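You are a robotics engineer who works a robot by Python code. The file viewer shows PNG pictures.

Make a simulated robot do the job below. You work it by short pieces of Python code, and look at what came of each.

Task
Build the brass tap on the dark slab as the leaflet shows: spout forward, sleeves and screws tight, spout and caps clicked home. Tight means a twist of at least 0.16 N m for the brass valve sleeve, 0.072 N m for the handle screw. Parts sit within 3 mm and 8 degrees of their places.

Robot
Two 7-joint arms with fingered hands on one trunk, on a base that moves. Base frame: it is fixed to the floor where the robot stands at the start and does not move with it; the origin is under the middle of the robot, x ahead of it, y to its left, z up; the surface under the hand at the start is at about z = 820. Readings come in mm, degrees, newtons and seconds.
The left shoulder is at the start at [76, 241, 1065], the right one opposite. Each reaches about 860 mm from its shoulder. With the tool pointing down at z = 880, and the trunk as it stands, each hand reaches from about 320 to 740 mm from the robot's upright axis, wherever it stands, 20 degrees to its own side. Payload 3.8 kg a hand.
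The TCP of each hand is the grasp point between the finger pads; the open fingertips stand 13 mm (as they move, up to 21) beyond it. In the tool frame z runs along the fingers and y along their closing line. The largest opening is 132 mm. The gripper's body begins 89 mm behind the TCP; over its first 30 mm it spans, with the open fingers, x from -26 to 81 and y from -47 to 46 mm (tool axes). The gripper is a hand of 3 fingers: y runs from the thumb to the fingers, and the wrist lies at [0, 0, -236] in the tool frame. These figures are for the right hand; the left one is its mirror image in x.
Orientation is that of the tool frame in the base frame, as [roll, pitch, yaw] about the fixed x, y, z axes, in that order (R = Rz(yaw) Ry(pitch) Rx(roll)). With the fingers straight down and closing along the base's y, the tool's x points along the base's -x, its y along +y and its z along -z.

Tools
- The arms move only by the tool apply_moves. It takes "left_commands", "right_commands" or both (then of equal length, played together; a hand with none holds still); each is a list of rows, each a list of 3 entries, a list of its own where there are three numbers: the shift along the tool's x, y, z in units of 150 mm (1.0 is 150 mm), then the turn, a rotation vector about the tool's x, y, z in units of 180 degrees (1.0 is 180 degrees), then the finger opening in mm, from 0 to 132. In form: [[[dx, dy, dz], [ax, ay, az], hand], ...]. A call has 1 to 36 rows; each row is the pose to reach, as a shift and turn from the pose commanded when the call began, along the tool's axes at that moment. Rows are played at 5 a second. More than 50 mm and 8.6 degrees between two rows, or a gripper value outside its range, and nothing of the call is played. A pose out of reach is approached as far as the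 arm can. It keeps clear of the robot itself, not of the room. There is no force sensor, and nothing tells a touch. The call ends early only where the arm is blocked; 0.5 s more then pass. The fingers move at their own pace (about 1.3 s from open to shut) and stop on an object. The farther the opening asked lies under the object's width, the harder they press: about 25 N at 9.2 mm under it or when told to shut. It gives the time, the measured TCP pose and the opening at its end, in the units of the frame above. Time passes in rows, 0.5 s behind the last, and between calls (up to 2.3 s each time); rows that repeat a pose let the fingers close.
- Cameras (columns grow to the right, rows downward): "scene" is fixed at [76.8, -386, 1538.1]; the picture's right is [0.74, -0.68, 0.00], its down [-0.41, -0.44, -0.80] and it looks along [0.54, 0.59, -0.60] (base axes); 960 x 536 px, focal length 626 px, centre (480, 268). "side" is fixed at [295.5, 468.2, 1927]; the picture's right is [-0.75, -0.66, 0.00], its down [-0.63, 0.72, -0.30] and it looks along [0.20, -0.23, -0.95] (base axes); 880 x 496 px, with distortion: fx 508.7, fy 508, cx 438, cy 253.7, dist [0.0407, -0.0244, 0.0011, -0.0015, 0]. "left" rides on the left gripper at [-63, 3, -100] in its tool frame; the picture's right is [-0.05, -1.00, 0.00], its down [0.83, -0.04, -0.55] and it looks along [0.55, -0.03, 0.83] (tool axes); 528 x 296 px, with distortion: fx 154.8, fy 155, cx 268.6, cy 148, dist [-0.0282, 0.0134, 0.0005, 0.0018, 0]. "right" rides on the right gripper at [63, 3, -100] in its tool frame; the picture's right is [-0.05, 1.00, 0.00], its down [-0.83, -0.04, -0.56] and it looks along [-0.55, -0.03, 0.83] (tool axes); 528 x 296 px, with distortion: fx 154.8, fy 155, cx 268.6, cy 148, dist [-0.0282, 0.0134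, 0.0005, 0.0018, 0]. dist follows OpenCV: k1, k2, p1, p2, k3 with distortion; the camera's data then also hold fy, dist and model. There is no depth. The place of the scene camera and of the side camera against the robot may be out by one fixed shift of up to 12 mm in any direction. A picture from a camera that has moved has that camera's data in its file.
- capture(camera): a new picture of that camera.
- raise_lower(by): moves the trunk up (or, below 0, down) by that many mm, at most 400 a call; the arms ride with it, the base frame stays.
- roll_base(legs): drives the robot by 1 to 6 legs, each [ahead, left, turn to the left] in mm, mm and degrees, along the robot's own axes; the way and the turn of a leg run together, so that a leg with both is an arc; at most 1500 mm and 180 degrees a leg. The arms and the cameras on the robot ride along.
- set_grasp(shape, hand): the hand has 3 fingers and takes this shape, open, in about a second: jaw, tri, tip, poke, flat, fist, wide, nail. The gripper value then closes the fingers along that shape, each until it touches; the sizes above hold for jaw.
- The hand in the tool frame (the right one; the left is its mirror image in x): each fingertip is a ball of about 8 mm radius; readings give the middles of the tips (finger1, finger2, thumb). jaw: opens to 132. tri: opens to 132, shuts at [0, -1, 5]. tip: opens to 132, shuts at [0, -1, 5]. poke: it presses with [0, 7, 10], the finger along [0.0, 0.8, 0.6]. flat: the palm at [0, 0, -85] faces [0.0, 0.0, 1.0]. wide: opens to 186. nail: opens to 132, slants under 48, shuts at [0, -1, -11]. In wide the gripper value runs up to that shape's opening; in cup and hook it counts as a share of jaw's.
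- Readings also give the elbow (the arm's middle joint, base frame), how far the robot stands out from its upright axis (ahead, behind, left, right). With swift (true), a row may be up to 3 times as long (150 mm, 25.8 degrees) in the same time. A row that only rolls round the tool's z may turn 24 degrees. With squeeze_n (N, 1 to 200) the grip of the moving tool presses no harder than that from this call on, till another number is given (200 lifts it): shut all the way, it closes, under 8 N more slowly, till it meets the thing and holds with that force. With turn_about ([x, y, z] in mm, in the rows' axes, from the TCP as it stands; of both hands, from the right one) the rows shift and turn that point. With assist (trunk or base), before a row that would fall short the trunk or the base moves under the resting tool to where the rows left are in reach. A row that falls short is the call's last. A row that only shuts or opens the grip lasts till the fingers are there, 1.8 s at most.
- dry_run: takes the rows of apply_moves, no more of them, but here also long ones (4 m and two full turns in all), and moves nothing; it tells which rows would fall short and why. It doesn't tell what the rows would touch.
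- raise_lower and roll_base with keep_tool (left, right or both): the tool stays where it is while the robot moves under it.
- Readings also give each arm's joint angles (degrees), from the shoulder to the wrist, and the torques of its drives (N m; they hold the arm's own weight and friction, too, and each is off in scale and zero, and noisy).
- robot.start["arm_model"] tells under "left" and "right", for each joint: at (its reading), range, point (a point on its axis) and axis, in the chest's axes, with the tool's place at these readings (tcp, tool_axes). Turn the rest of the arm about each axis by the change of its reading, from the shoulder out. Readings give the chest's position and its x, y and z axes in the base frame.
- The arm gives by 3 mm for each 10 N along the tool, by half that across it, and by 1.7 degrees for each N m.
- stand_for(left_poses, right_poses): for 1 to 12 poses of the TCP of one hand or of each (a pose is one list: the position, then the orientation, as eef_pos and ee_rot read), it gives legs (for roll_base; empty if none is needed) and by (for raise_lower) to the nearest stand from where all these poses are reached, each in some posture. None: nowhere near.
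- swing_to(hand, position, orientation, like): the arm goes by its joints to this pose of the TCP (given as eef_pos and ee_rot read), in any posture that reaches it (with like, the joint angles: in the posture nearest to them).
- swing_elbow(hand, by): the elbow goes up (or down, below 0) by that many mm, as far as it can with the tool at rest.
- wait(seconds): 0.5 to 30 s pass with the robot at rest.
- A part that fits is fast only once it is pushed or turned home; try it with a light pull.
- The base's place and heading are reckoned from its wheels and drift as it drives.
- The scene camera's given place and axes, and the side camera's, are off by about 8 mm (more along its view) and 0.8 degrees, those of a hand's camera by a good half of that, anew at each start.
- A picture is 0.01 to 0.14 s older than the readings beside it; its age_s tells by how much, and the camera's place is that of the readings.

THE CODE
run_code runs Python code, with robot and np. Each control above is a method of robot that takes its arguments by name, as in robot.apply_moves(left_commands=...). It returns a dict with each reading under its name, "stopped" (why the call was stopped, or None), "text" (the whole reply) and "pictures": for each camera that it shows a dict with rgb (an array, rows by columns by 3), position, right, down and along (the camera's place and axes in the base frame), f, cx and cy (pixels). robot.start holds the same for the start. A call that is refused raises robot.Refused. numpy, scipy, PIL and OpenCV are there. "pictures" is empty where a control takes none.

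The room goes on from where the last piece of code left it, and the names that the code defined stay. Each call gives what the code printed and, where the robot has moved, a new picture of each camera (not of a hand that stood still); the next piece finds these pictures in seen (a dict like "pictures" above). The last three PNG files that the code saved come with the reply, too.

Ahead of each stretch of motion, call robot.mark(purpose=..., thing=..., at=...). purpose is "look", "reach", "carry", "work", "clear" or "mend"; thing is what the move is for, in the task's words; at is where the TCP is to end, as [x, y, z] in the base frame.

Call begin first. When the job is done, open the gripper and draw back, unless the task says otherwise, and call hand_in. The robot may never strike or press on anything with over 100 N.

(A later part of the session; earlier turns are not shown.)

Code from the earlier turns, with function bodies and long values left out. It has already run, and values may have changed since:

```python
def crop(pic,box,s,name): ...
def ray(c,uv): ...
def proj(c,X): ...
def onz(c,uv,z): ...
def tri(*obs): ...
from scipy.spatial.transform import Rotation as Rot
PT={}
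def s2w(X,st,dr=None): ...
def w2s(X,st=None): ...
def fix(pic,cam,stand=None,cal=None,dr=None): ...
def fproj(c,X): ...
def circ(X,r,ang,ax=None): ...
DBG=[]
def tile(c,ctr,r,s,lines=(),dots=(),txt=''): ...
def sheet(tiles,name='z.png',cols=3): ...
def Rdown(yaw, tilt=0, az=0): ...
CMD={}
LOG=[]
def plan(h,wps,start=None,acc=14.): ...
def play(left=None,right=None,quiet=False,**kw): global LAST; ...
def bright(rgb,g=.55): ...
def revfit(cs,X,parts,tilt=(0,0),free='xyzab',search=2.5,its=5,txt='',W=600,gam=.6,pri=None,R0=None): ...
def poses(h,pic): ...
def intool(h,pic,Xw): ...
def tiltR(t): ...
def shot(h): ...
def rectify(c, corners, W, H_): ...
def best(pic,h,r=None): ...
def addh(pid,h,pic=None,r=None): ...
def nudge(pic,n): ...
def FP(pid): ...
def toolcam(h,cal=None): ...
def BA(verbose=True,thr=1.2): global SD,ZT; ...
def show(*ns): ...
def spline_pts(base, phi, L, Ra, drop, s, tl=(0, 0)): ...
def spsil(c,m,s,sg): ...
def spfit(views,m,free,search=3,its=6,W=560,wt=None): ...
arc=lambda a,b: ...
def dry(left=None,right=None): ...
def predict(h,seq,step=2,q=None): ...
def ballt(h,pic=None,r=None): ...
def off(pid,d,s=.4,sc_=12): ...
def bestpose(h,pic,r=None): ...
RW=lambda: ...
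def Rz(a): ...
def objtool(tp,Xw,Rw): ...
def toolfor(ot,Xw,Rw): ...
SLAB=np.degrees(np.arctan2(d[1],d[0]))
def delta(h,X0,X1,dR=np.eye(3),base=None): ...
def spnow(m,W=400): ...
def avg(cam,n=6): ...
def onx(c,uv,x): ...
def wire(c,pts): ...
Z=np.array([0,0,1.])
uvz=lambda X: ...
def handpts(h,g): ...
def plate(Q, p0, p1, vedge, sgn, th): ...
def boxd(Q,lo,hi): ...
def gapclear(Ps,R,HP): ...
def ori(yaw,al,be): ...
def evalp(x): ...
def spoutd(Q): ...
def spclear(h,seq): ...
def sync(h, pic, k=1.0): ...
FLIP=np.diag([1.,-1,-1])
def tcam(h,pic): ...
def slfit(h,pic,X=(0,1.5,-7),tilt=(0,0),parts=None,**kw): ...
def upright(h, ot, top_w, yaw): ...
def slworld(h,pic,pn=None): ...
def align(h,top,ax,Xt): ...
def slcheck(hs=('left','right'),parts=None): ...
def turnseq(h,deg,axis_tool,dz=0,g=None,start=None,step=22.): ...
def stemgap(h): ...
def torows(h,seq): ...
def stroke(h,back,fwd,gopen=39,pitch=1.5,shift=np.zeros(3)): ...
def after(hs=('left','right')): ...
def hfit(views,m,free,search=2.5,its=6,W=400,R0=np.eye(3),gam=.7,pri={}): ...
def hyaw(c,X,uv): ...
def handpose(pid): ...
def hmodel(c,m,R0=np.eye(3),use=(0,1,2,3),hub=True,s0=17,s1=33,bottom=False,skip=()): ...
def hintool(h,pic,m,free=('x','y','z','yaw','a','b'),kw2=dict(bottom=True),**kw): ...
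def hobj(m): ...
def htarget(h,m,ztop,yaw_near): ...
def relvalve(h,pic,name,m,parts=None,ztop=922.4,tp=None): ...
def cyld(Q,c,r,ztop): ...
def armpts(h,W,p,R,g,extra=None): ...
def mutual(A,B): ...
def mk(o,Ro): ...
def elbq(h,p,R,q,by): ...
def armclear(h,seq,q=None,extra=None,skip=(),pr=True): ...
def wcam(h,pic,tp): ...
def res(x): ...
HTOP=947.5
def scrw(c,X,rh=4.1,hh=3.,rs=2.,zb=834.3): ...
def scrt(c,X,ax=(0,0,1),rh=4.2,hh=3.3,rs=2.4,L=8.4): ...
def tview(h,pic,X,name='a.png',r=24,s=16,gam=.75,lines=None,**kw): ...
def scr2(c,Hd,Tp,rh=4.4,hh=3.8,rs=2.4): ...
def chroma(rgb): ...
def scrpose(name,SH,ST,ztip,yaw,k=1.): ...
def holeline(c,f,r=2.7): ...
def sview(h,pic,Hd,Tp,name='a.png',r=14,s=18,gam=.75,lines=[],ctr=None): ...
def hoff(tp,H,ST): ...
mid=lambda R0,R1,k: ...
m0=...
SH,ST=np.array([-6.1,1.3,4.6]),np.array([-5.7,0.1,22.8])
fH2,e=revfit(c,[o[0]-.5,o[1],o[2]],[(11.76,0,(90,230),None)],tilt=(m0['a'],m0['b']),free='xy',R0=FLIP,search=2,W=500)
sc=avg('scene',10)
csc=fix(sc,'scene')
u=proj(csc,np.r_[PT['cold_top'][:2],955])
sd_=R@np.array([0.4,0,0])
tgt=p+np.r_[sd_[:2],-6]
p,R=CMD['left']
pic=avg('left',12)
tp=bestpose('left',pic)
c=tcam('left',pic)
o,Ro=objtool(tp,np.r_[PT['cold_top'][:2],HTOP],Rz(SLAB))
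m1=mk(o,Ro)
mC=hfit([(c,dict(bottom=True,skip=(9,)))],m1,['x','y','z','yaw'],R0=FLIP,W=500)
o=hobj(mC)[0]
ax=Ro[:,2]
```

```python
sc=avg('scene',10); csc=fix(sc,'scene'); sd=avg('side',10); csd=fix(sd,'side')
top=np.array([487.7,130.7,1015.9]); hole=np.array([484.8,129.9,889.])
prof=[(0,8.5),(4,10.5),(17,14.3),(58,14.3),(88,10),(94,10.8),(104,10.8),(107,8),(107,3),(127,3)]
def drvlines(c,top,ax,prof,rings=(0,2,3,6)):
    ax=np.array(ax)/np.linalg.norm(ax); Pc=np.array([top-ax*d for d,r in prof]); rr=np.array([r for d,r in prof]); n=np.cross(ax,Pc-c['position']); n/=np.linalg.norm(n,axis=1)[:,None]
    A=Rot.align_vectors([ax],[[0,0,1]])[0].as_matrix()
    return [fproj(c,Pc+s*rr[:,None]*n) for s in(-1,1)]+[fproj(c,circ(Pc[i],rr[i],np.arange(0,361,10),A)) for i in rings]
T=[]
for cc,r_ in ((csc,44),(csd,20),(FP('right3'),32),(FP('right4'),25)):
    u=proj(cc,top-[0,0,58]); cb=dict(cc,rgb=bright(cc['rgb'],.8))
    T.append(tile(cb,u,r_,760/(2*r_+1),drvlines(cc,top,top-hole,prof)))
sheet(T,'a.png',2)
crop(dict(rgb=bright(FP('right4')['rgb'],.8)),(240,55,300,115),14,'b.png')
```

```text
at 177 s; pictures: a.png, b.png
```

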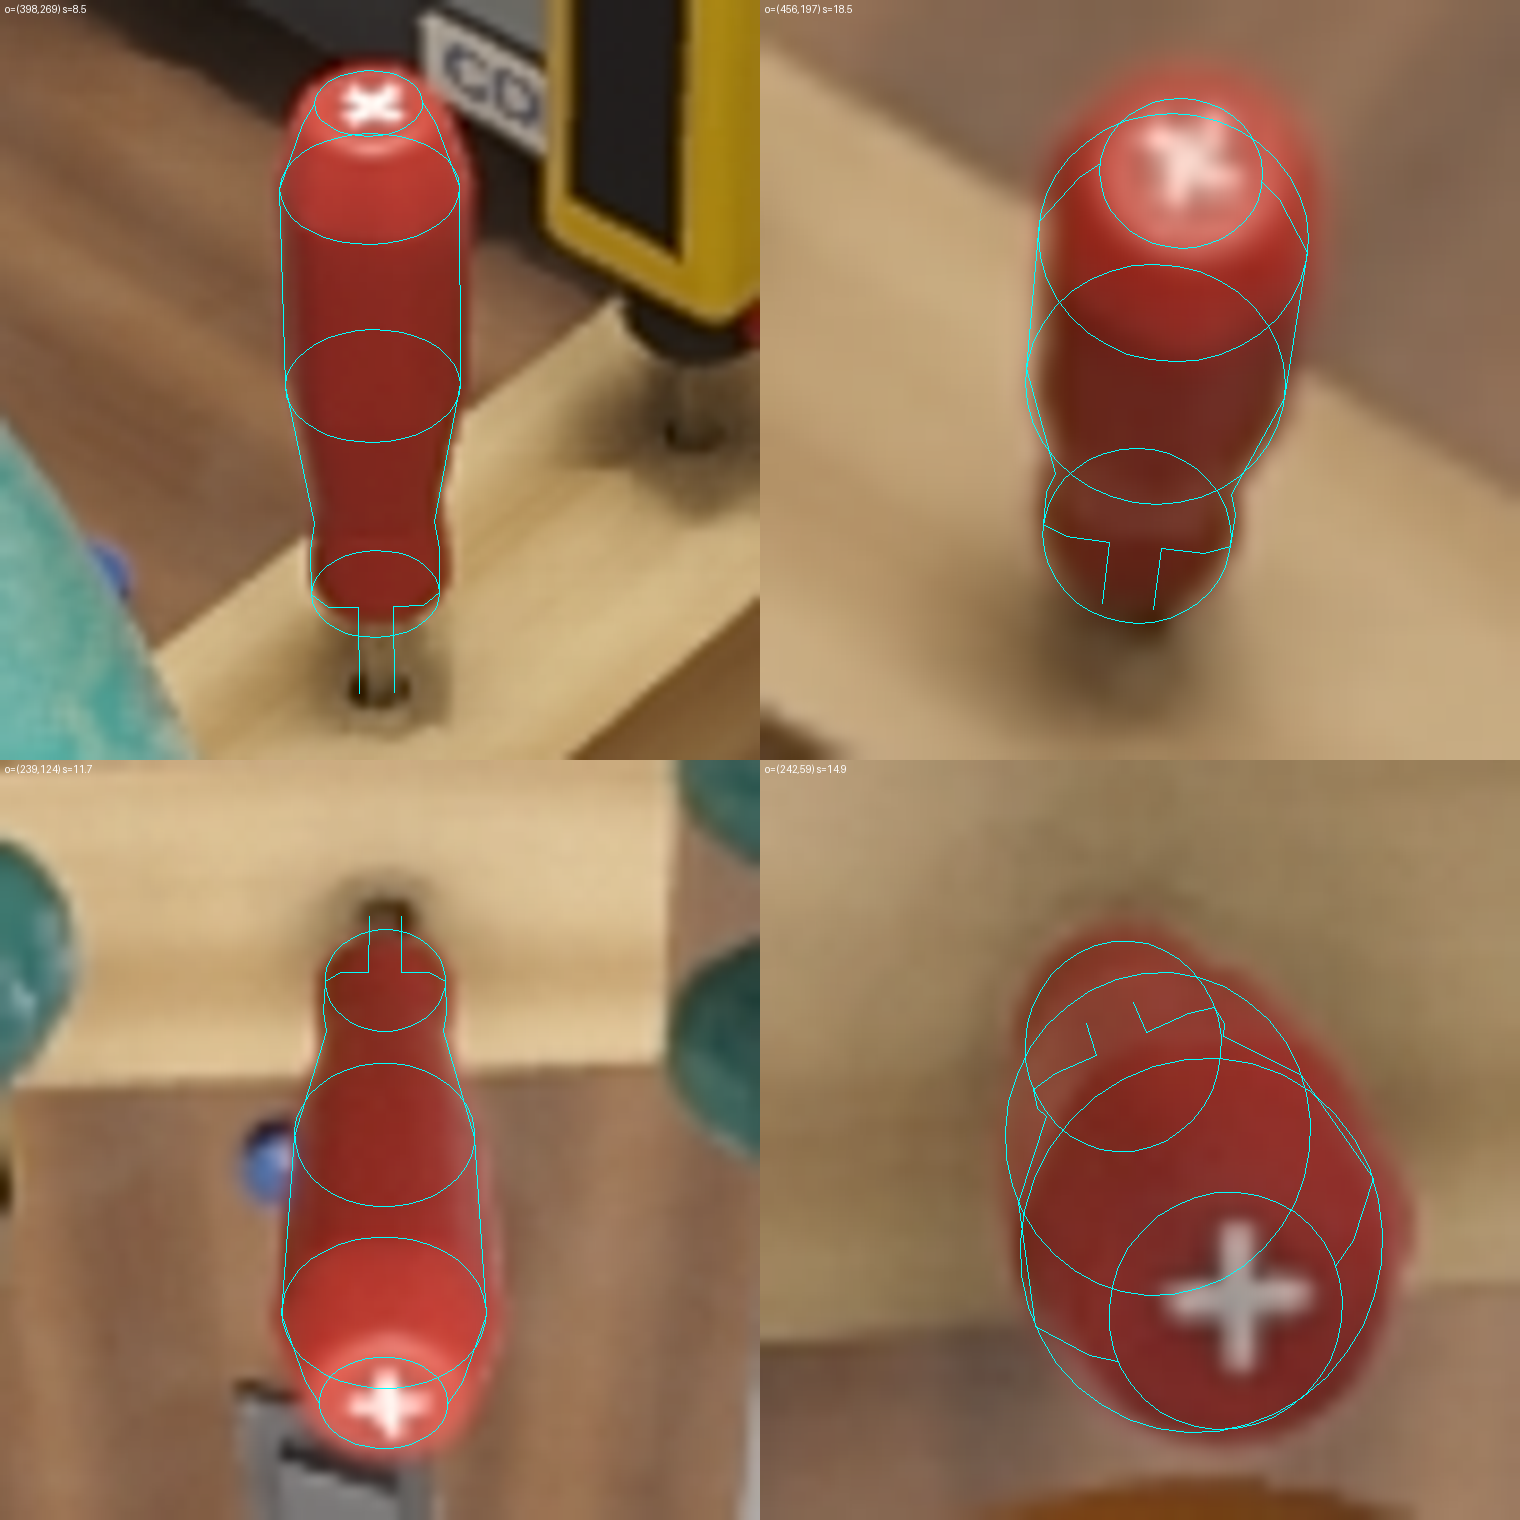

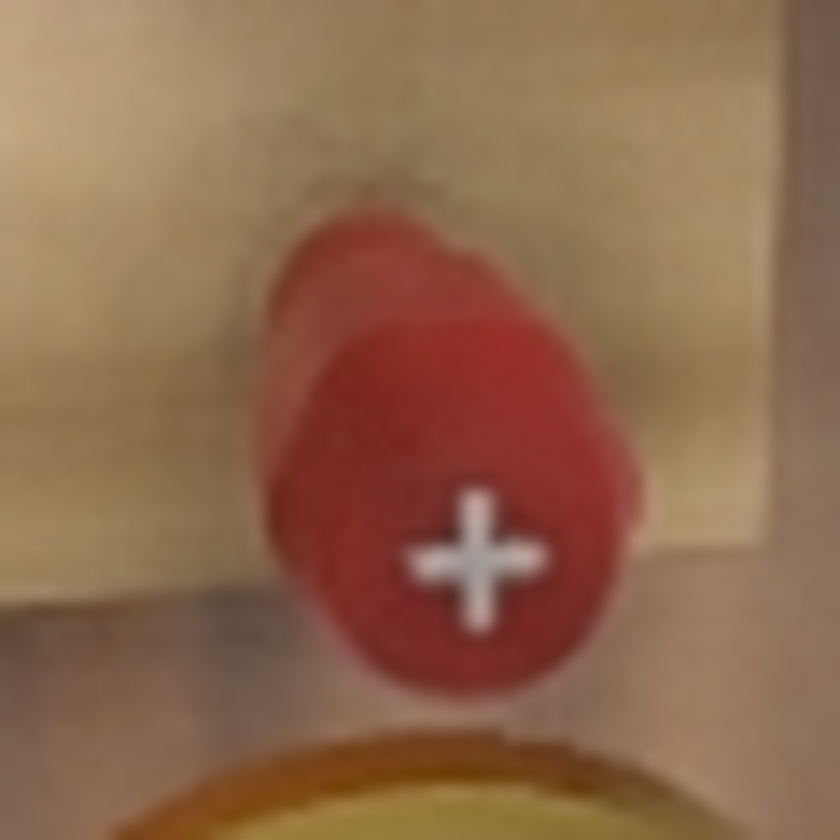

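```python
for r_ in LOG:
    if 66<r_['t']<114: print(r_['t'],'L',r_['left_joint angles'][6],r_['left_joint torques'][6],r_['left_width'],'R',r_['right_joint angles'][6],r_['right_joint torques'][6],r_['right_width'])
DTOP=np.array([487.2,130.2,1016.2]); DHOLE=np.array([484.5,129.4,889.]); dax=(DTOP-DHOLE)/np.linalg.norm(DTOP-DHOLE)
def drvgrip(yaw,depth=43):
    R=Rdown(yaw); R=Rot.align_vectors([dax],[Z])[0].as_matrix()@R
    return w2s(DTOP-dax*depth)-R@[0,-1.2,0],R
p,R=CMD['left']
for yaw in (277.6,272,97.6):
    pg,Rg=drvgrip(yaw); ph=pg+dax*66
    sL=plan('left',[dict(p=p+[-10,-5,45],b=25,g=46),dict(p=[575,245,1075],R=mid(R,Rg,.6),b=60),dict(p=ph+dax*30,R=Rg,b=25),dict(p=ph,v=20),dict(p=pg,v=20)])
    print(yaw); AL,q=armclear('left',sL,skip=('red',)); dry(left=sL)
```

```text
66.3 L 41.6 -0.02 24.4 R -149.3 0.09 24.6
70.5 L 149.1 -0.05 24.4 R -165.2 0.03 24.5
72.5 L 150.8 0.0 24.4 R -164.8 0.06 24.5
74.2 L 150.9 0.02 24.5 R -164.5 0.07 24.5
76.7 L 150.9 -0.02 24.2 R -160.3 0.17 44.4
82.1 L -152.0 0.03 23.6 R 150.2 0.11 24.6
91.3 L -152.4 -0.06 23.7 R 150.3 0.14 24.9
101.0 L -152.2 0.0 25.3 R 150.3 0.21 24.9
109.3 L -55.1 -0.16 23.8 R 59.5 0.52 22.4
110.6 L -79.8 -0.37 23.5 R 59.5 0.38 23.0
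277.6
left 16 rows {'yellow': (14, 7), 'peg': (299, 0), 'hot': (179, 0), 'cold': (19, 0), 'spout': (31, 0), 'wall': (219, 5)} ikerr 27.0 
   end elbow [ 456.  395. 1346.] q [ 170.   49. -113.  126.  -41.   59.  172.] 
   qmin [ 127.   49. -113.   94.  -70.   59.  104.] qmax [170.  69. -76. 126. -37.  99. 172.]
left hand would fall short: row 10, 11, 12, 13, 14, 15, 16 (row 10: joint 1, 7 at its end (1 is at the shoulder); short by 15.0 mm and 2.0 degrees; another posture of the arm reaches the last pose; with assist the robot looks for a place from which the rows are in reach)
272
left 15 rows {'yellow': (14, 6), 'peg': (299, 0), 'hot': (179, 0), 'cold': (19, 0), 'spout': (31, 0), 'wall': (219, 4)} ikerr 12.9 
   end elbow [ 455.  395. 1346.] q [ 170.   49. -111.  128.  -43.   59.  172.] 
   qmin [ 127.   49. -111.   94.  -70.   59.  104.] qmax [170.  69. -76. 128. -38.  99. 172.]
left hand would fall short: row 10, 11, 12, 13, 14, 15 (row 10: joint 1, 7 at its end (1 is at the shoulder); short by 8.0 mm and 1.0 degrees; another posture of the arm reaches the last pose; with assist the robot looks for a place from which the rows are in reach)
97.6
left 25 rows {'yellow': (13, 24), 'peg': (299, 0), 'hot': (179, 0), 'cold': (19, 0), 'spout': (31, 0), 'wall': (223, 9)} ikerr 0.0 
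   end elbow [ 571.  419. 1163.] q [125.  45. -59. 130. -66.  96.  28.] 
   qmin [125.  45. -78.  94. -70.  95.  25.] qmax [134.  66. -53. 130. -54. 106. 104.]
every row is in reach
at 177 s; pictures: scene, side
```

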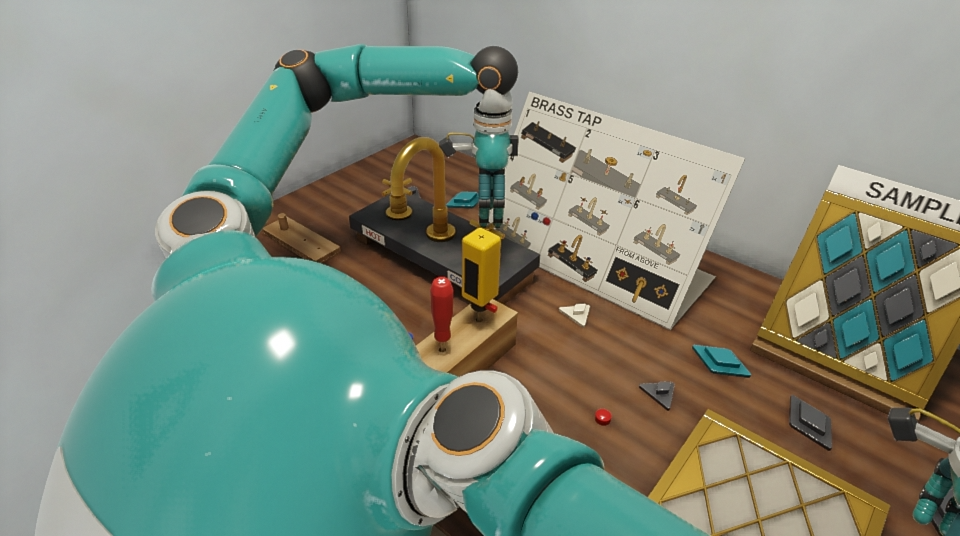

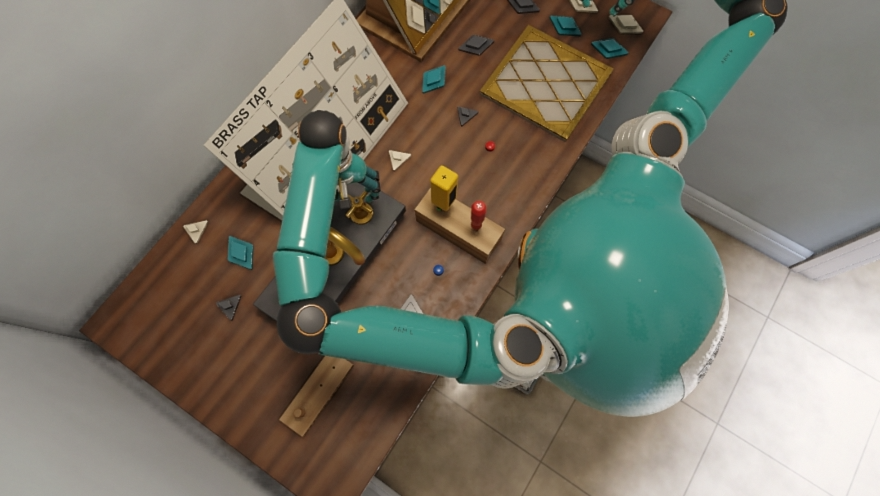

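```python
def ybox(cx,cy,a,b,yaw,rad=5):
    pts=[]
    for sx,sy,a0 in((1,1,0),(-1,1,90),(-1,-1,180),(1,-1,270)):
        for t in np.radians(a0+np.arange(0,91,15)): pts.append([sx*(a-rad)+rad*np.cos(t),sy*(b-rad)+rad*np.sin(t),0])
    pts=np.array(pts+pts[:1])@Rz(yaw).T; return pts+[cx,cy,0]
B=ybox(569.5,140.4,24,20.5,7.6)
T=[]
for cc,r_ in ((csc,50),(csd,32),(FP('right3'),60),(FP('right4'),60)):
    u=proj(cc,[569.5,140.4,1010]); cb=dict(cc,rgb=bright(cc['rgb'],.8))
    T.append(tile(cb,u,r_,700/(2*r_+1),[fproj(cc,B+[0,0,z]) for z in (1042,935)]))
sheet(T,'a.png',2)
```

```text
at 177 s; pictures: a.png
```

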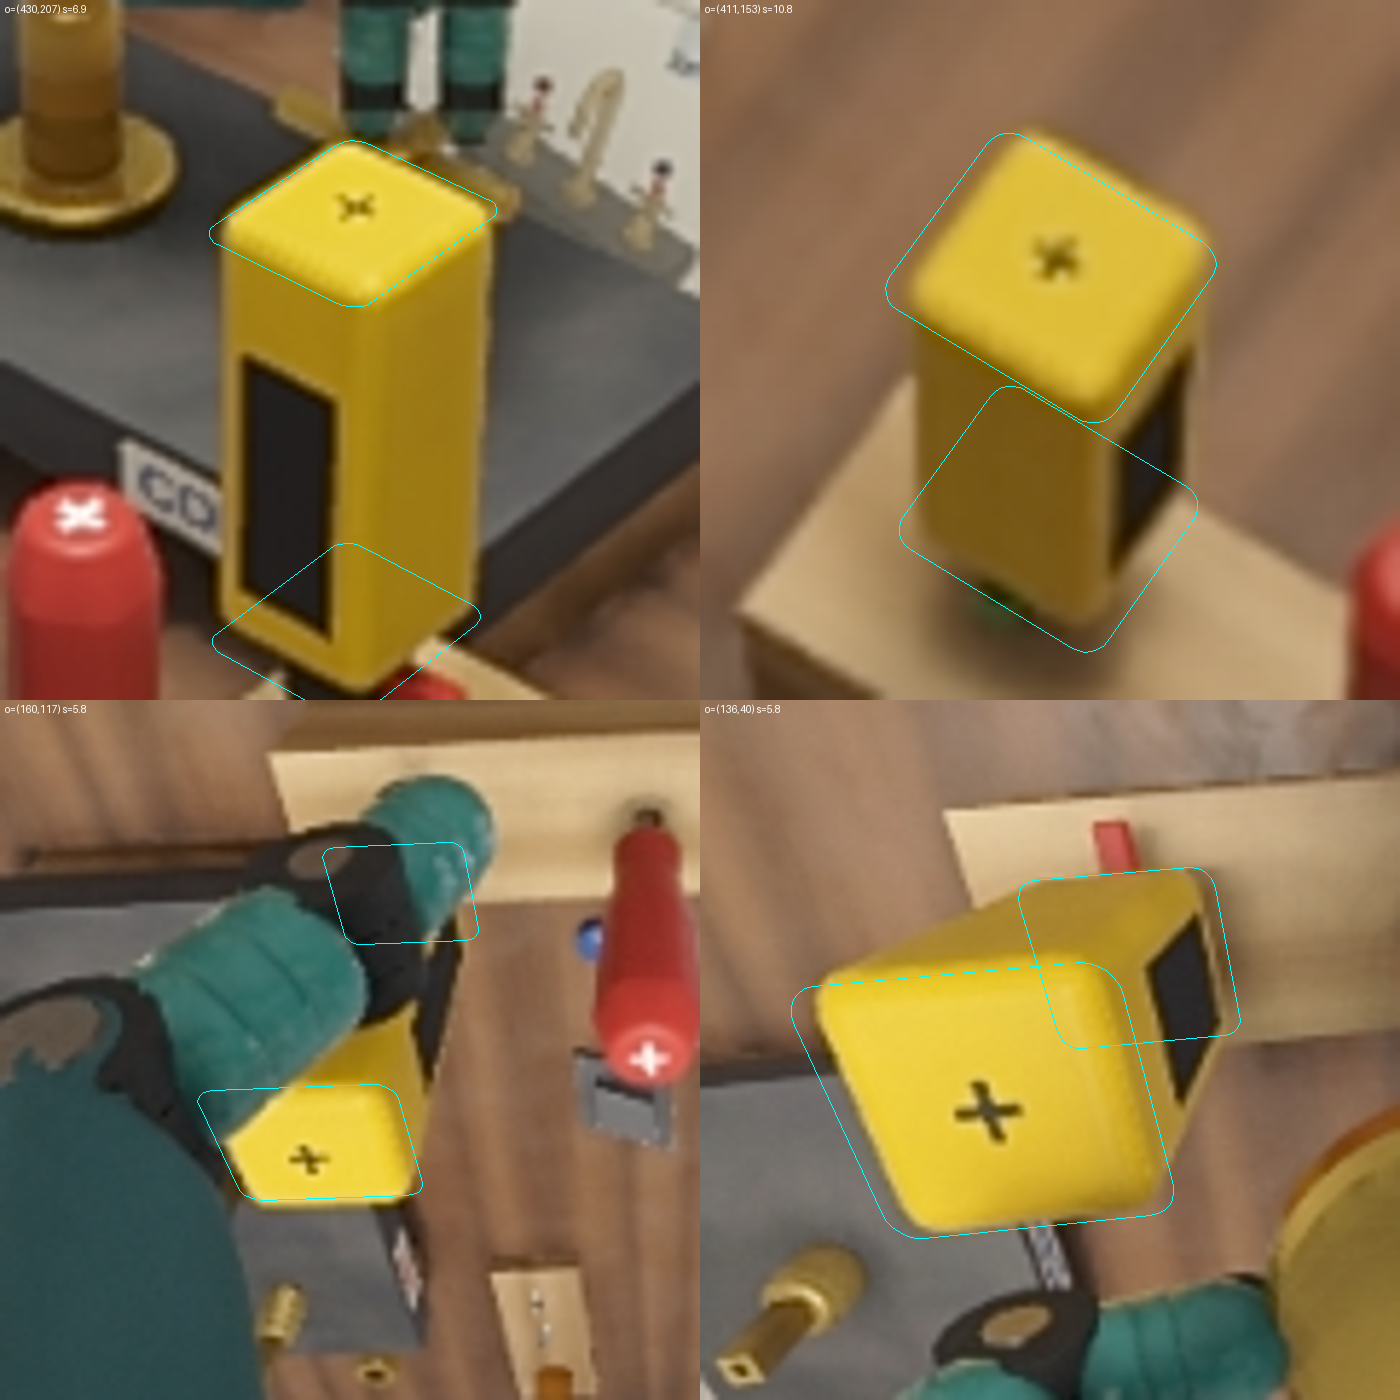

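```python
def ydist(Q):
    q=(Q[:,:3]-w2s([569.3,140.2,0]))@Rz(7.6); d=np.abs(q[:,:2])-[22.5-5,20.5-5]; dh=np.linalg.norm(np.maximum(d,0),axis=1)+np.minimum(d.max(1),0)-5; dz=q[:,2]-1046
    return np.where((dh>0)&(dz>0),np.hypot(dh,dz),np.maximum(dh,dz))
def yclear(h,seq,extra=None):
    out=[]
    for p_,R_,g in seq:
        HP=handpts(h,max(g,10)); HP=HP if extra is None else np.vstack([HP,extra]); out.append((ydist(p_+HP[:,:3]@R_.T)-HP[:,3]).min())
    return np.round(out)
for yaw in (217.6,222,226,230):
  for depth in (43,33):
    pg,Rg=drvgrip(yaw,depth); print(yaw,depth,yclear('left',[(pg+dax*k,Rg,42) for k in (0,10,20,40,60)]))
pg,Rg=drvgrip(224); ph=pg+dax*64
sL=plan('left',[dict(p=p+[-10,-8,45],b=25,g=42),dict(p=[570,250,1060],R=mid(R,Rg,.6),b=60),dict(p=[500,175,1062],R=Rg,b=35),dict(p=ph+dax*22,b=15),dict(p=ph,v=16)])
AL,q=armclear('left',sL); print(yclear('left',sL),spclear('left',sL)); dry(left=sL)
for L in (110,148):
  pt=w2s(np.r_[PT['cold_top'][:2],956+L]); s2=plan('left',[dict(p=pg,v=20),dict(p=pg+dax*90,b=20),dict(p=[560,235,pt[2]+10],R=Rdown(250),b=50),dict(p=pt+[0,0,15],R=Rdown(275),b=15),dict(p=pt)],start=(ph,Rg))
  A2,q2=armclear('left',s2,q=q,skip=('red',))
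  pt2=w2s(np.r_[PT['hot_top'][:2],956+L]); s3=plan('left',[dict(p=pt+[0,0,30],b=20),dict(p=[540,270,pt[2]+30],b=50),dict(p=[540,470,pt[2]+30],b=50),dict(p=pt2+[0,0,15],R=Rdown(290),b=15),dict(p=pt2)],start=(pt,Rdown(275)))
  A3,q3=armclear('left',s3,q=q2,skip=('red',))
```

```text
217.6 43 [ 5.  5.  5.  9. 14.]
217.6 33 [ 5.  5.  6. 11. 18.]
222 43 [ 9.  9.  8. 12. 17.]
222 33 [ 9.  8.  9. 14. 19.]
226 43 [12. 12. 12. 15. 19.]
226 33 [12. 12. 13. 16. 21.]
230 43 [16. 16. 15. 18. 21.]
230 33 [16. 15. 16. 19. 24.]
left 12 rows {'yellow': (14, 11), 'red': (12, 11), 'peg': (299, 0), 'hot': (180, 0), 'cold': (19, 0), 'spout': (32, 0), 'wall': (213, 5)} ikerr 0.0 
   end elbow [ 519.  430. 1265.] q [146.  53. -72. 124. -52.  88. 143.] 
   qmin [127.  53. -78.  94. -70.  88. 104.] qmax [147.  70. -70. 124. -49.  99. 143.]
[93. 88. 77. 56. 43. 42. 31. 42. 30. 27. 21. 18.] [ 32.  39.  52.  57.  56.  68.  96. 131. 164. 184. 185. 184.]
every row is in reach
left 14 rows {'yellow': (6, 2), 'peg': (349, 13), 'hot': (202, 13), 'cold': (106, 13), 'spout': (51, 13), 'wall': (223, 8)} ikerr 0.0 
   end elbow [ 509.  481. 1238.] q [141.  62. -85.  88. -63. 100. 148.] 
   qmin [141.  51. -85.  87. -63.  83. 143.] qmax [147.  69. -71. 128. -49. 101. 148.]
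left 15 rows {'yellow': (71, 4), 'peg': (263, 10), 'hot': (110, 14), 'cold': (113, 0), 'spout': (40, 7), 'wall': (97, 9)} ikerr 0.0 
   end elbow [ 411.  585. 1209.] q [138.  88. -86.  88. -69. 106. 137.] 
   qmin [138.  61. -86.  86. -69. 101. 136.] qmax [150. 102. -79. 120. -50. 113. 165.]
left 14 rows {'yellow': (6, 2), 'peg': (361, 13), 'hot': (225, 13), 'cold': (144, 13), 'spout': (66, 13), 'wall': (230, 8)} ikerr 0.0 
   end elbow [ 507.  470. 1252.] q [144.  60. -84.  83. -62. 105. 146.] 
   qmin [142.  51. -84.  82. -62.  83. 142.] qmax [148.  68. -71. 128. -48. 106. 146.]
left 15 rows {'yellow': (97, 4), 'peg': (296, 10), 'hot': (148, 14), 'cold': (151, 0), 'spout': (65, 7), 'wall': (108, 9)} ikerr 0.0 
   end elbow [ 405.  568. 1248.] q [ 155.   85. -105.   83.  -63.  106.  133.] 
   qmin [ 145.   59. -105.   80.  -63.  105.  132.] qmax [166.  99. -78. 114. -47. 115. 164.]
at 177 s; pictures: scene, side
```

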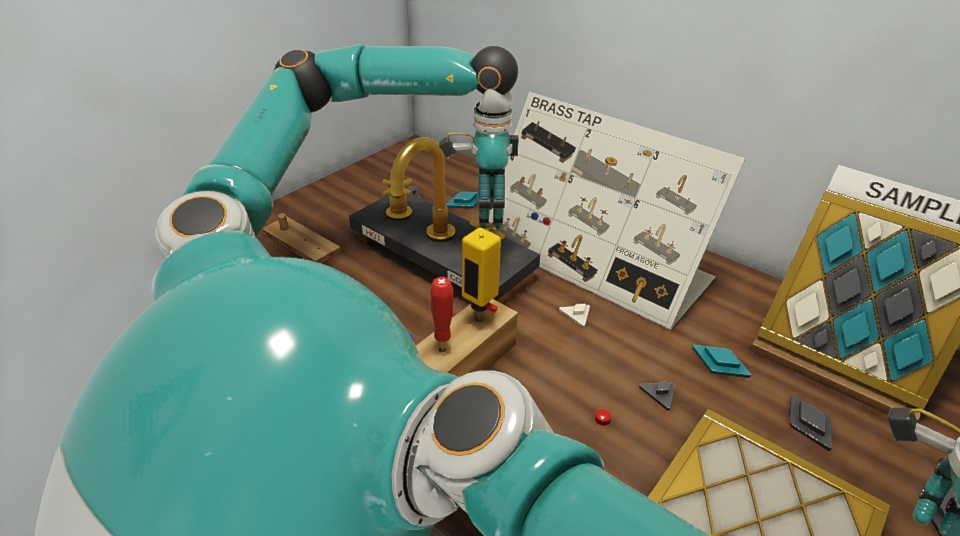

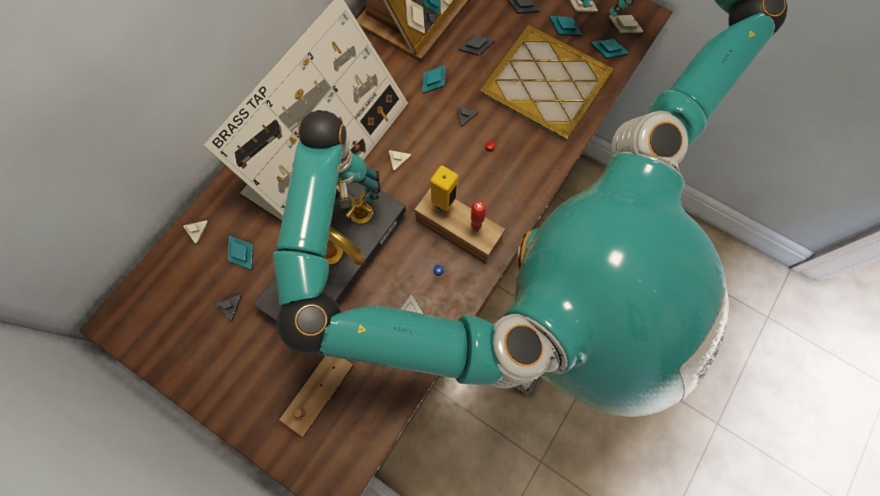

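```python
pg,Rg=drvgrip(230,42); ph=pg+dax*62
sL=plan('left',[dict(p=p+[-10,-8,45],b=25,g=43),dict(p=[570,255,1062],R=mid(R,Rg,.6),b=60),dict(p=[495,180,1066],R=Rg,b=35),dict(p=ph+dax*24,b=15),dict(p=ph,v=16)])
print(yclear('left',sL),spclear('left',sL))
if dry(left=sL):
    robot.mark(purpose='reach',thing='red hand screwdriver',at=ph.tolist())
    r=play(left=sL)
    pic=avg('left',8); tp=bestpose('left',pic); cw=wcam('left',pic,tp)
    prof=[(0,9),(3,11.3),(17,15),(58,15),(86,10.8),(92,11.8),(100,11.8),(104,9),(104,3),(127,3)]
    u=proj(cw,DTOP-[0,0,30]); cb=dict(cw,rgb=bright(cw['rgb'],.8))
    sheet([tile(cb,u,50,7),tile(cb,u,50,7,drvlines(cw,DTOP,dax,prof))],'a.png',2)
    print(proj(cw,DTOP),objtool(tp,DTOP,np.eye(3))[0])
```

```text
[93. 87. 76. 55. 46. 44. 35. 47. 35. 30. 23. 21.] [ 32.  39.  53.  53.  51.  66.  96. 132. 165. 182. 183. 181.]
every row is in reach
left t=180.2 p=[ 491.1  130.5 1037.1] err=[ 0.59 -0.13  0.88] rerr=[0.04, -0.04, -0.09] w=42.3 elb=[520.0, 429.1, 1263.2]
   q=[146.1, 52.4, -72.3, 123.4, -51.9, 87.6, 148.8] tips=[[-12.0, 29.8, 4.6], [12.7, 30.1, 5.9], [-0.1, -31.2, 3.8]]
   tq=[9.36, 2.94, 4.82, -3.35, -0.04, 0.07, -0.05]
[271.54 131.72] [-0.21 -0.76 20.45]
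at 180 s; pictures: scene, left, side, a.png
```

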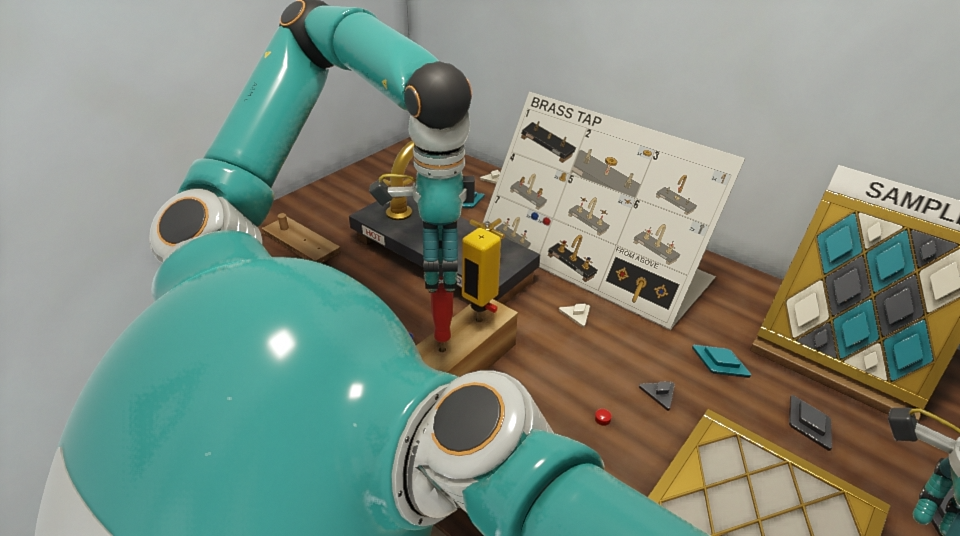

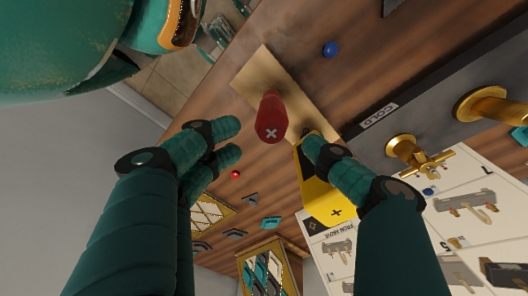

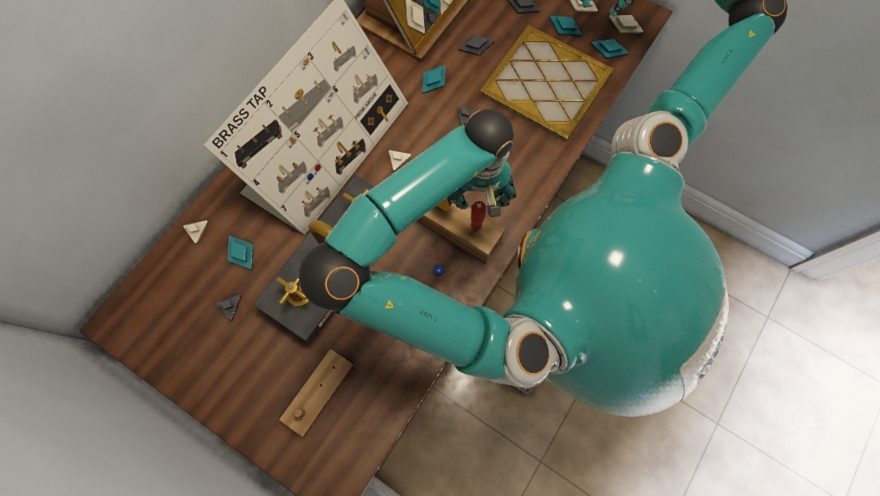

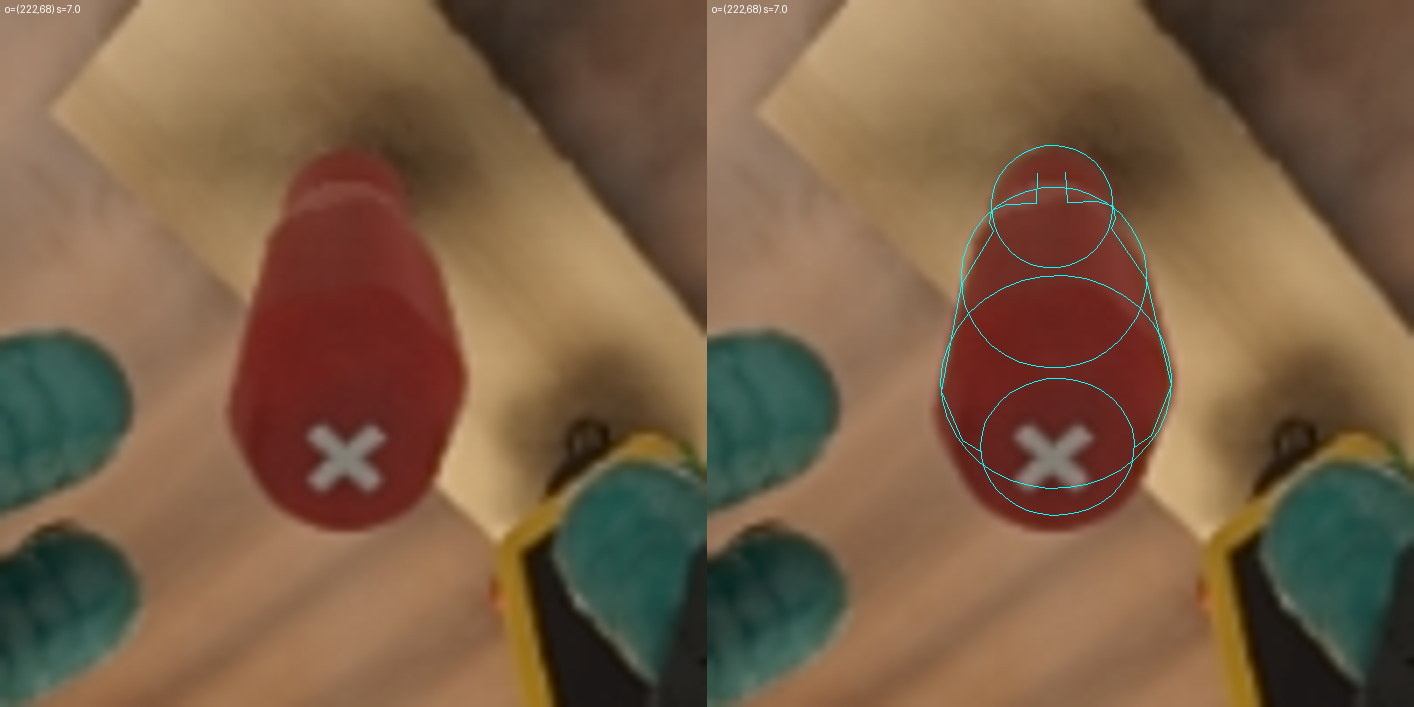

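```python
picD0=pic; tpD0=tp
p,R=CMD['left']; pg=p+R@[0.8,0.6,0]-dax*62
robot.mark(purpose='reach',thing='red hand screwdriver',at=pg.tolist())
s=plan('left',[dict(p=pg,v=22)]); s+=[(s[-1][0],s[-1][1],0)]
r=play(left=s,squeeze_n=20)
pic=avg('left',8); tp=bestpose('left',pic); cw=wcam('left',pic,tp); picD1=pic; tpD1=tp; CMD_D=CMD['left']
DTOP=np.array([487.2,130.2,1017.2])
u=proj(cw,DTOP-[0,0,40]); cb=dict(cw,rgb=bright(cw['rgb'],.8))
sheet([tile(cb,u,80,4.4),tile(cb,u,80,4.4,drvlines(cw,DTOP,dax,prof))],'a.png',2)
```

```text
left t=182.8 p=[492.5 127.9 973.7] err=[ 3.08 -1.37 -0.53] rerr=[-0.03, 0.03, 0.01] w=18.5 elb=[532.2, 423.9, 1242.6]
   q=[141.5, 50.3, -77.7, 129.3, -60.4, 80.4, 152.4] tips=[[-11.1, 19.7, 5.4], [12.9, 16.3, 5.1], [-0.7, -18.0, 3.8]]
   tq=[10.16, 2.77, 4.92, -2.26, -0.1, -0.07, 0.06]
at 183 s; pictures: scene, left, side, a.png
```

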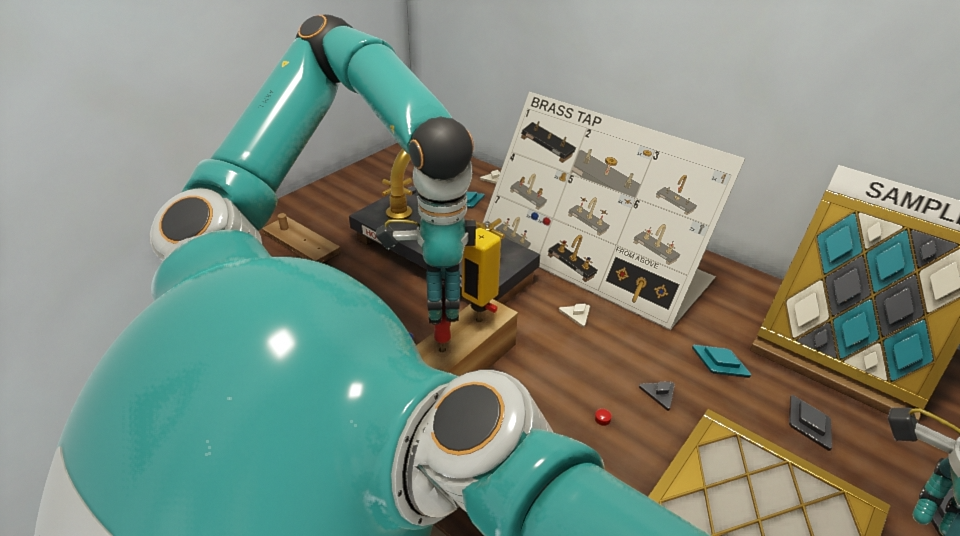

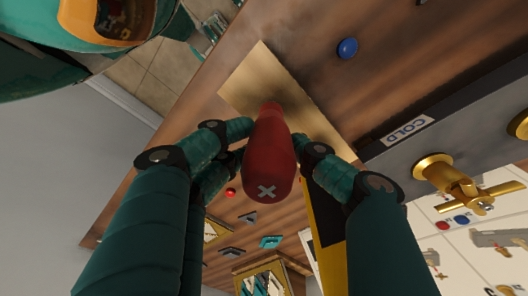

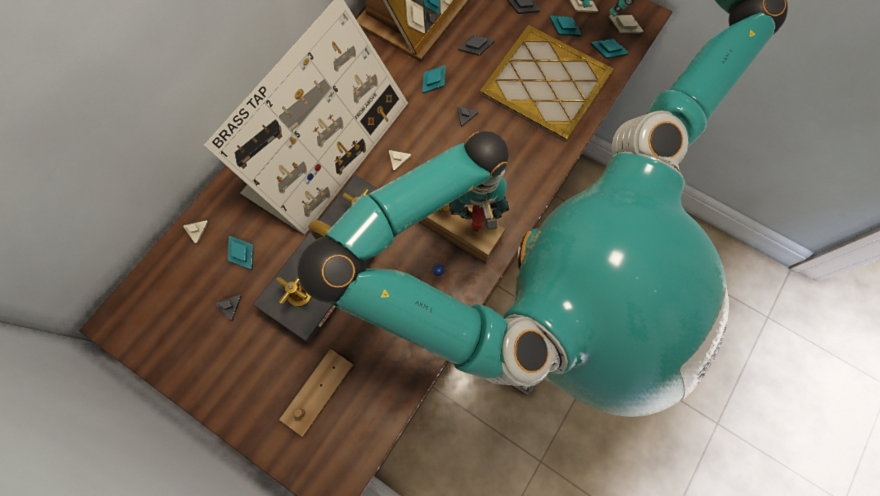

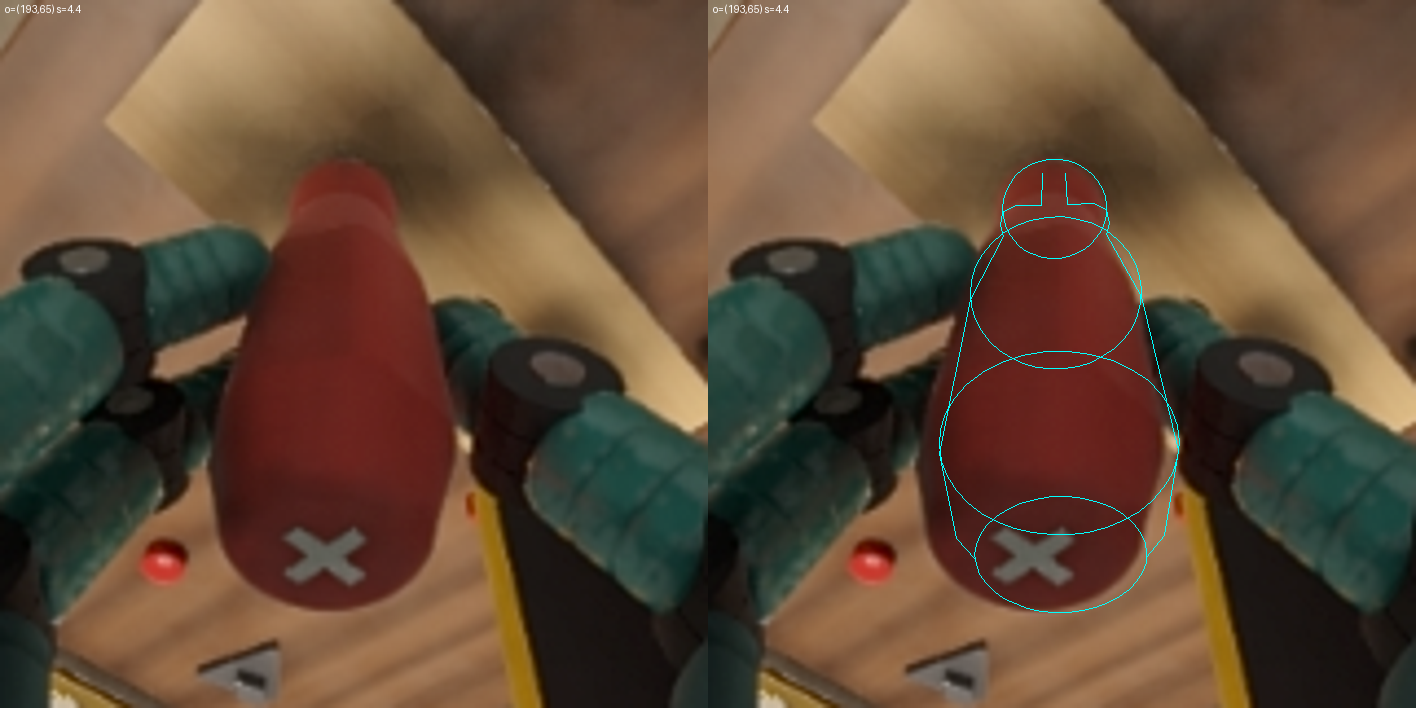

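```python
p,R=CMD['left']; up=np.array([0.004,-0.012,1.])
tgt=p+up*88
robot.mark(purpose='carry',thing='red hand screwdriver out of its block',at=tgt.tolist())
r=play(left=plan('left',[dict(p=p+up*8,v=8,b=4),dict(p=tgt,v=22)]))
pic=avg('left',12); tp=bestpose('left',pic); cw=wcam('left',pic,tp); picD2=pic; tpD2=tp
sc=avg('scene',12); csc=fix(sc,'scene'); scD2=csc; sd=avg('side',10); csd=fix(sd,'side')
sheet([tile(dict(cw,rgb=bright(cw['rgb'],.8)),(272,98),22,16),tile(dict(csc,rgb=bright(csc['rgb'],.8)),(442,326),34,10.5)],'a.png',2)
```

```text
left t=184.6 p=[ 490.7  127.  1063.3] err=[ 0.93 -1.21  1.07] rerr=[-0.03, 0.03, -0.09] w=18.3 elb=[511.6, 427.4, 1278.7]
   q=[148.2, 52.1, -71.0, 120.0, -49.1, 90.2, 147.6] tips=[[-11.1, 19.7, 5.4], [13.2, 14.5, 4.7], [-0.5, -17.0, 4.4]]
   tq=[10.05, 2.32, 4.86, -3.48, -0.04, 0.08, 0.04]
at 185 s; pictures: scene, left, side, a.png
```

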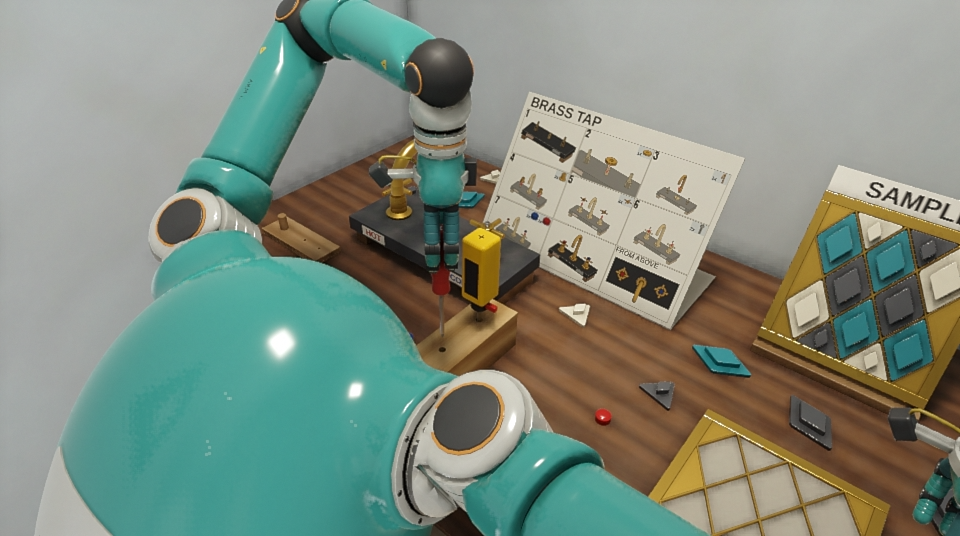

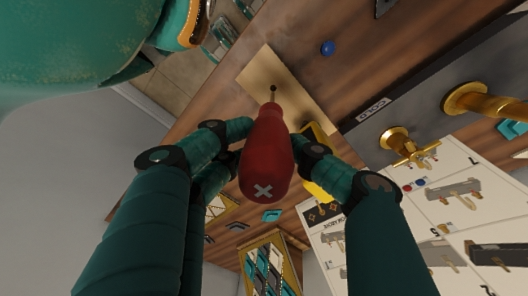

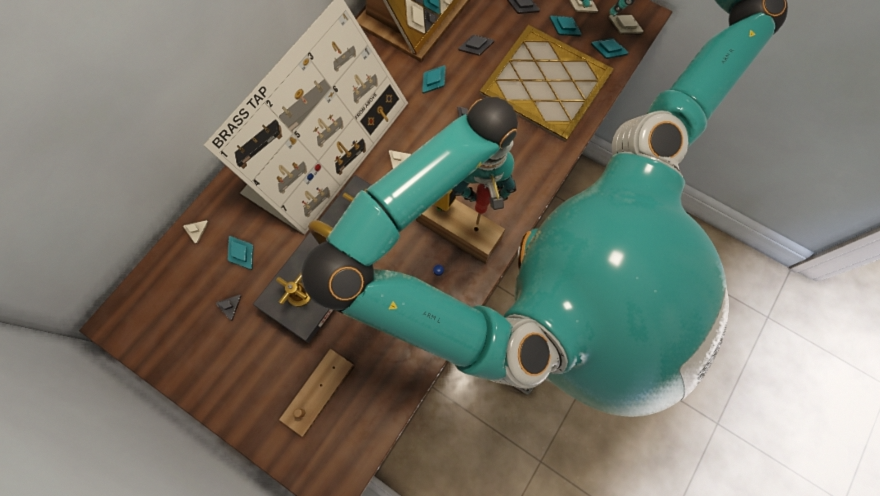

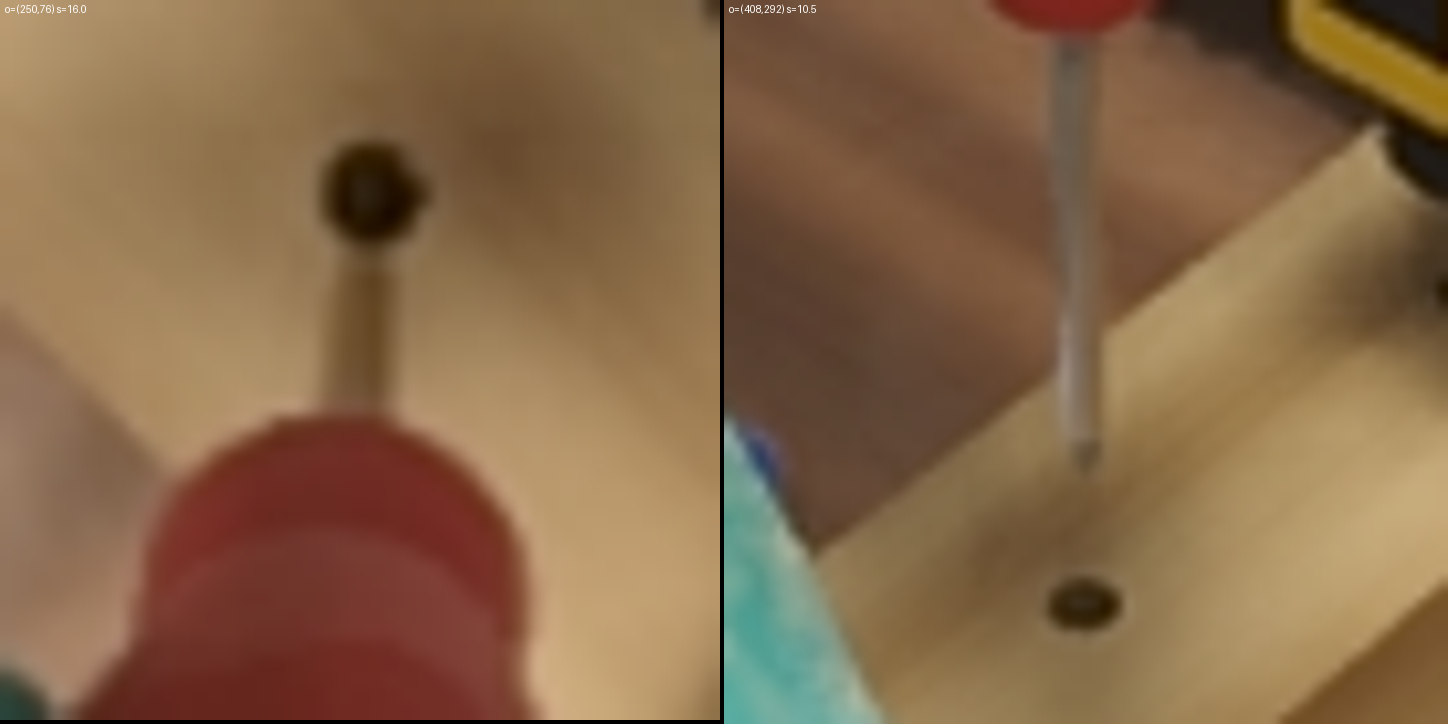

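```python
def plusfit(c,u0,r=11):
    x0,y0=int(round(u0[0]))-r,int(round(u0[1]))-r; im=c['rgb'][y0:y0+2*r+1,x0:x0+2*r+1].astype(float)
    g=im[...,1]+im[...,2]-.6*im[...,0]; lo=np.median(g); hi=np.percentile(g,97); w=np.clip((g-lo)/(hi-lo)-.25,0,.6)
    yy,xx=np.mgrid[:2*r+1,:2*r+1]; u=np.array([(w*xx).sum(),(w*yy).sum()])/w.sum()+[x0,y0]
    return u,np.c_[xx.ravel()+x0,yy.ravel()+y0],w.ravel()
def plusang(c,u0,X,ax,r=12):
    u,px,w=plusfit(c,u0,r); A=Rot.align_vectors([-np.array(ax)],[[0,0,1]])[0].as_matrix(); out=[]
    for q,ww in zip(px,w):
        if ww>0:
            d=ray(c,q); d=d[1] if isinstance(d,tuple) else d; t=((X-c['position'])@ax)/(d@ax); out.append(np.r_[(A.T@(c['position']+t*d-X))[:2],ww])
    out=np.array(out); z=out[:,0]+1j*out[:,1]; z-=(z*out[:,2]).sum()/out[:,2].sum(); return np.degrees(np.angle((out[:,2]*z**4).sum()))/4
ct=tcam('left',picD2)
uP,_,_=plusfit(ct,(262,191),12); print(uP, plusfit(tcam('left',picD1),(266.5,191),12)[0], plusfit(tcam('left',picD0),(271,133),8)[0])
# hole as common reference
uh=np.array([250+373/16-.5,76+192/16-.5]); us=np.array([408+(1084-724)/10.5-.5,292+604/10.5-.5])
print('hole',tri((cw,uh),(csc,us)), onz(cw,uh,889), onz(csc,us,889))
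ut=np.array([408+(1087-724)/10.5-.5,292+474/10.5-.5])
sheet([tile(dict(csd,rgb=bright(csd['rgb'],.8)),(479,215),22,16),tile(dict(ct,rgb=bright(ct['rgb'],.7)),(268,150),66,5.4)],'a.png',2)
for z in (910,914,918): X=onz(csc,ut,z); print(X,objtool(tp,X,np.eye(3))[0],proj(cw,X),proj(csd,X))
```

```text
[262.39 191.37] [266.11 192.24] [270.92 132.86]
hole (array([484.2 , 129.55, 890.71]), [0.5, 0.5]) [484.06 129.56 889.  ] [485.75 130.76 889.  ]
[489.05 133.26 910.  ] [ -0.53  -9.72 152.1 ] [276.66  91.68] [473.47 225.71]
[486.4  129.97 914.  ] [ -0.5   -5.43 148.18] [273.92  92.19] [475.53 224.71]
[483.75 126.69 918.  ] [ -0.47  -1.14 144.26] [271.09  92.7 ] [477.61 223.72]
at 185 s; pictures: a.png
```

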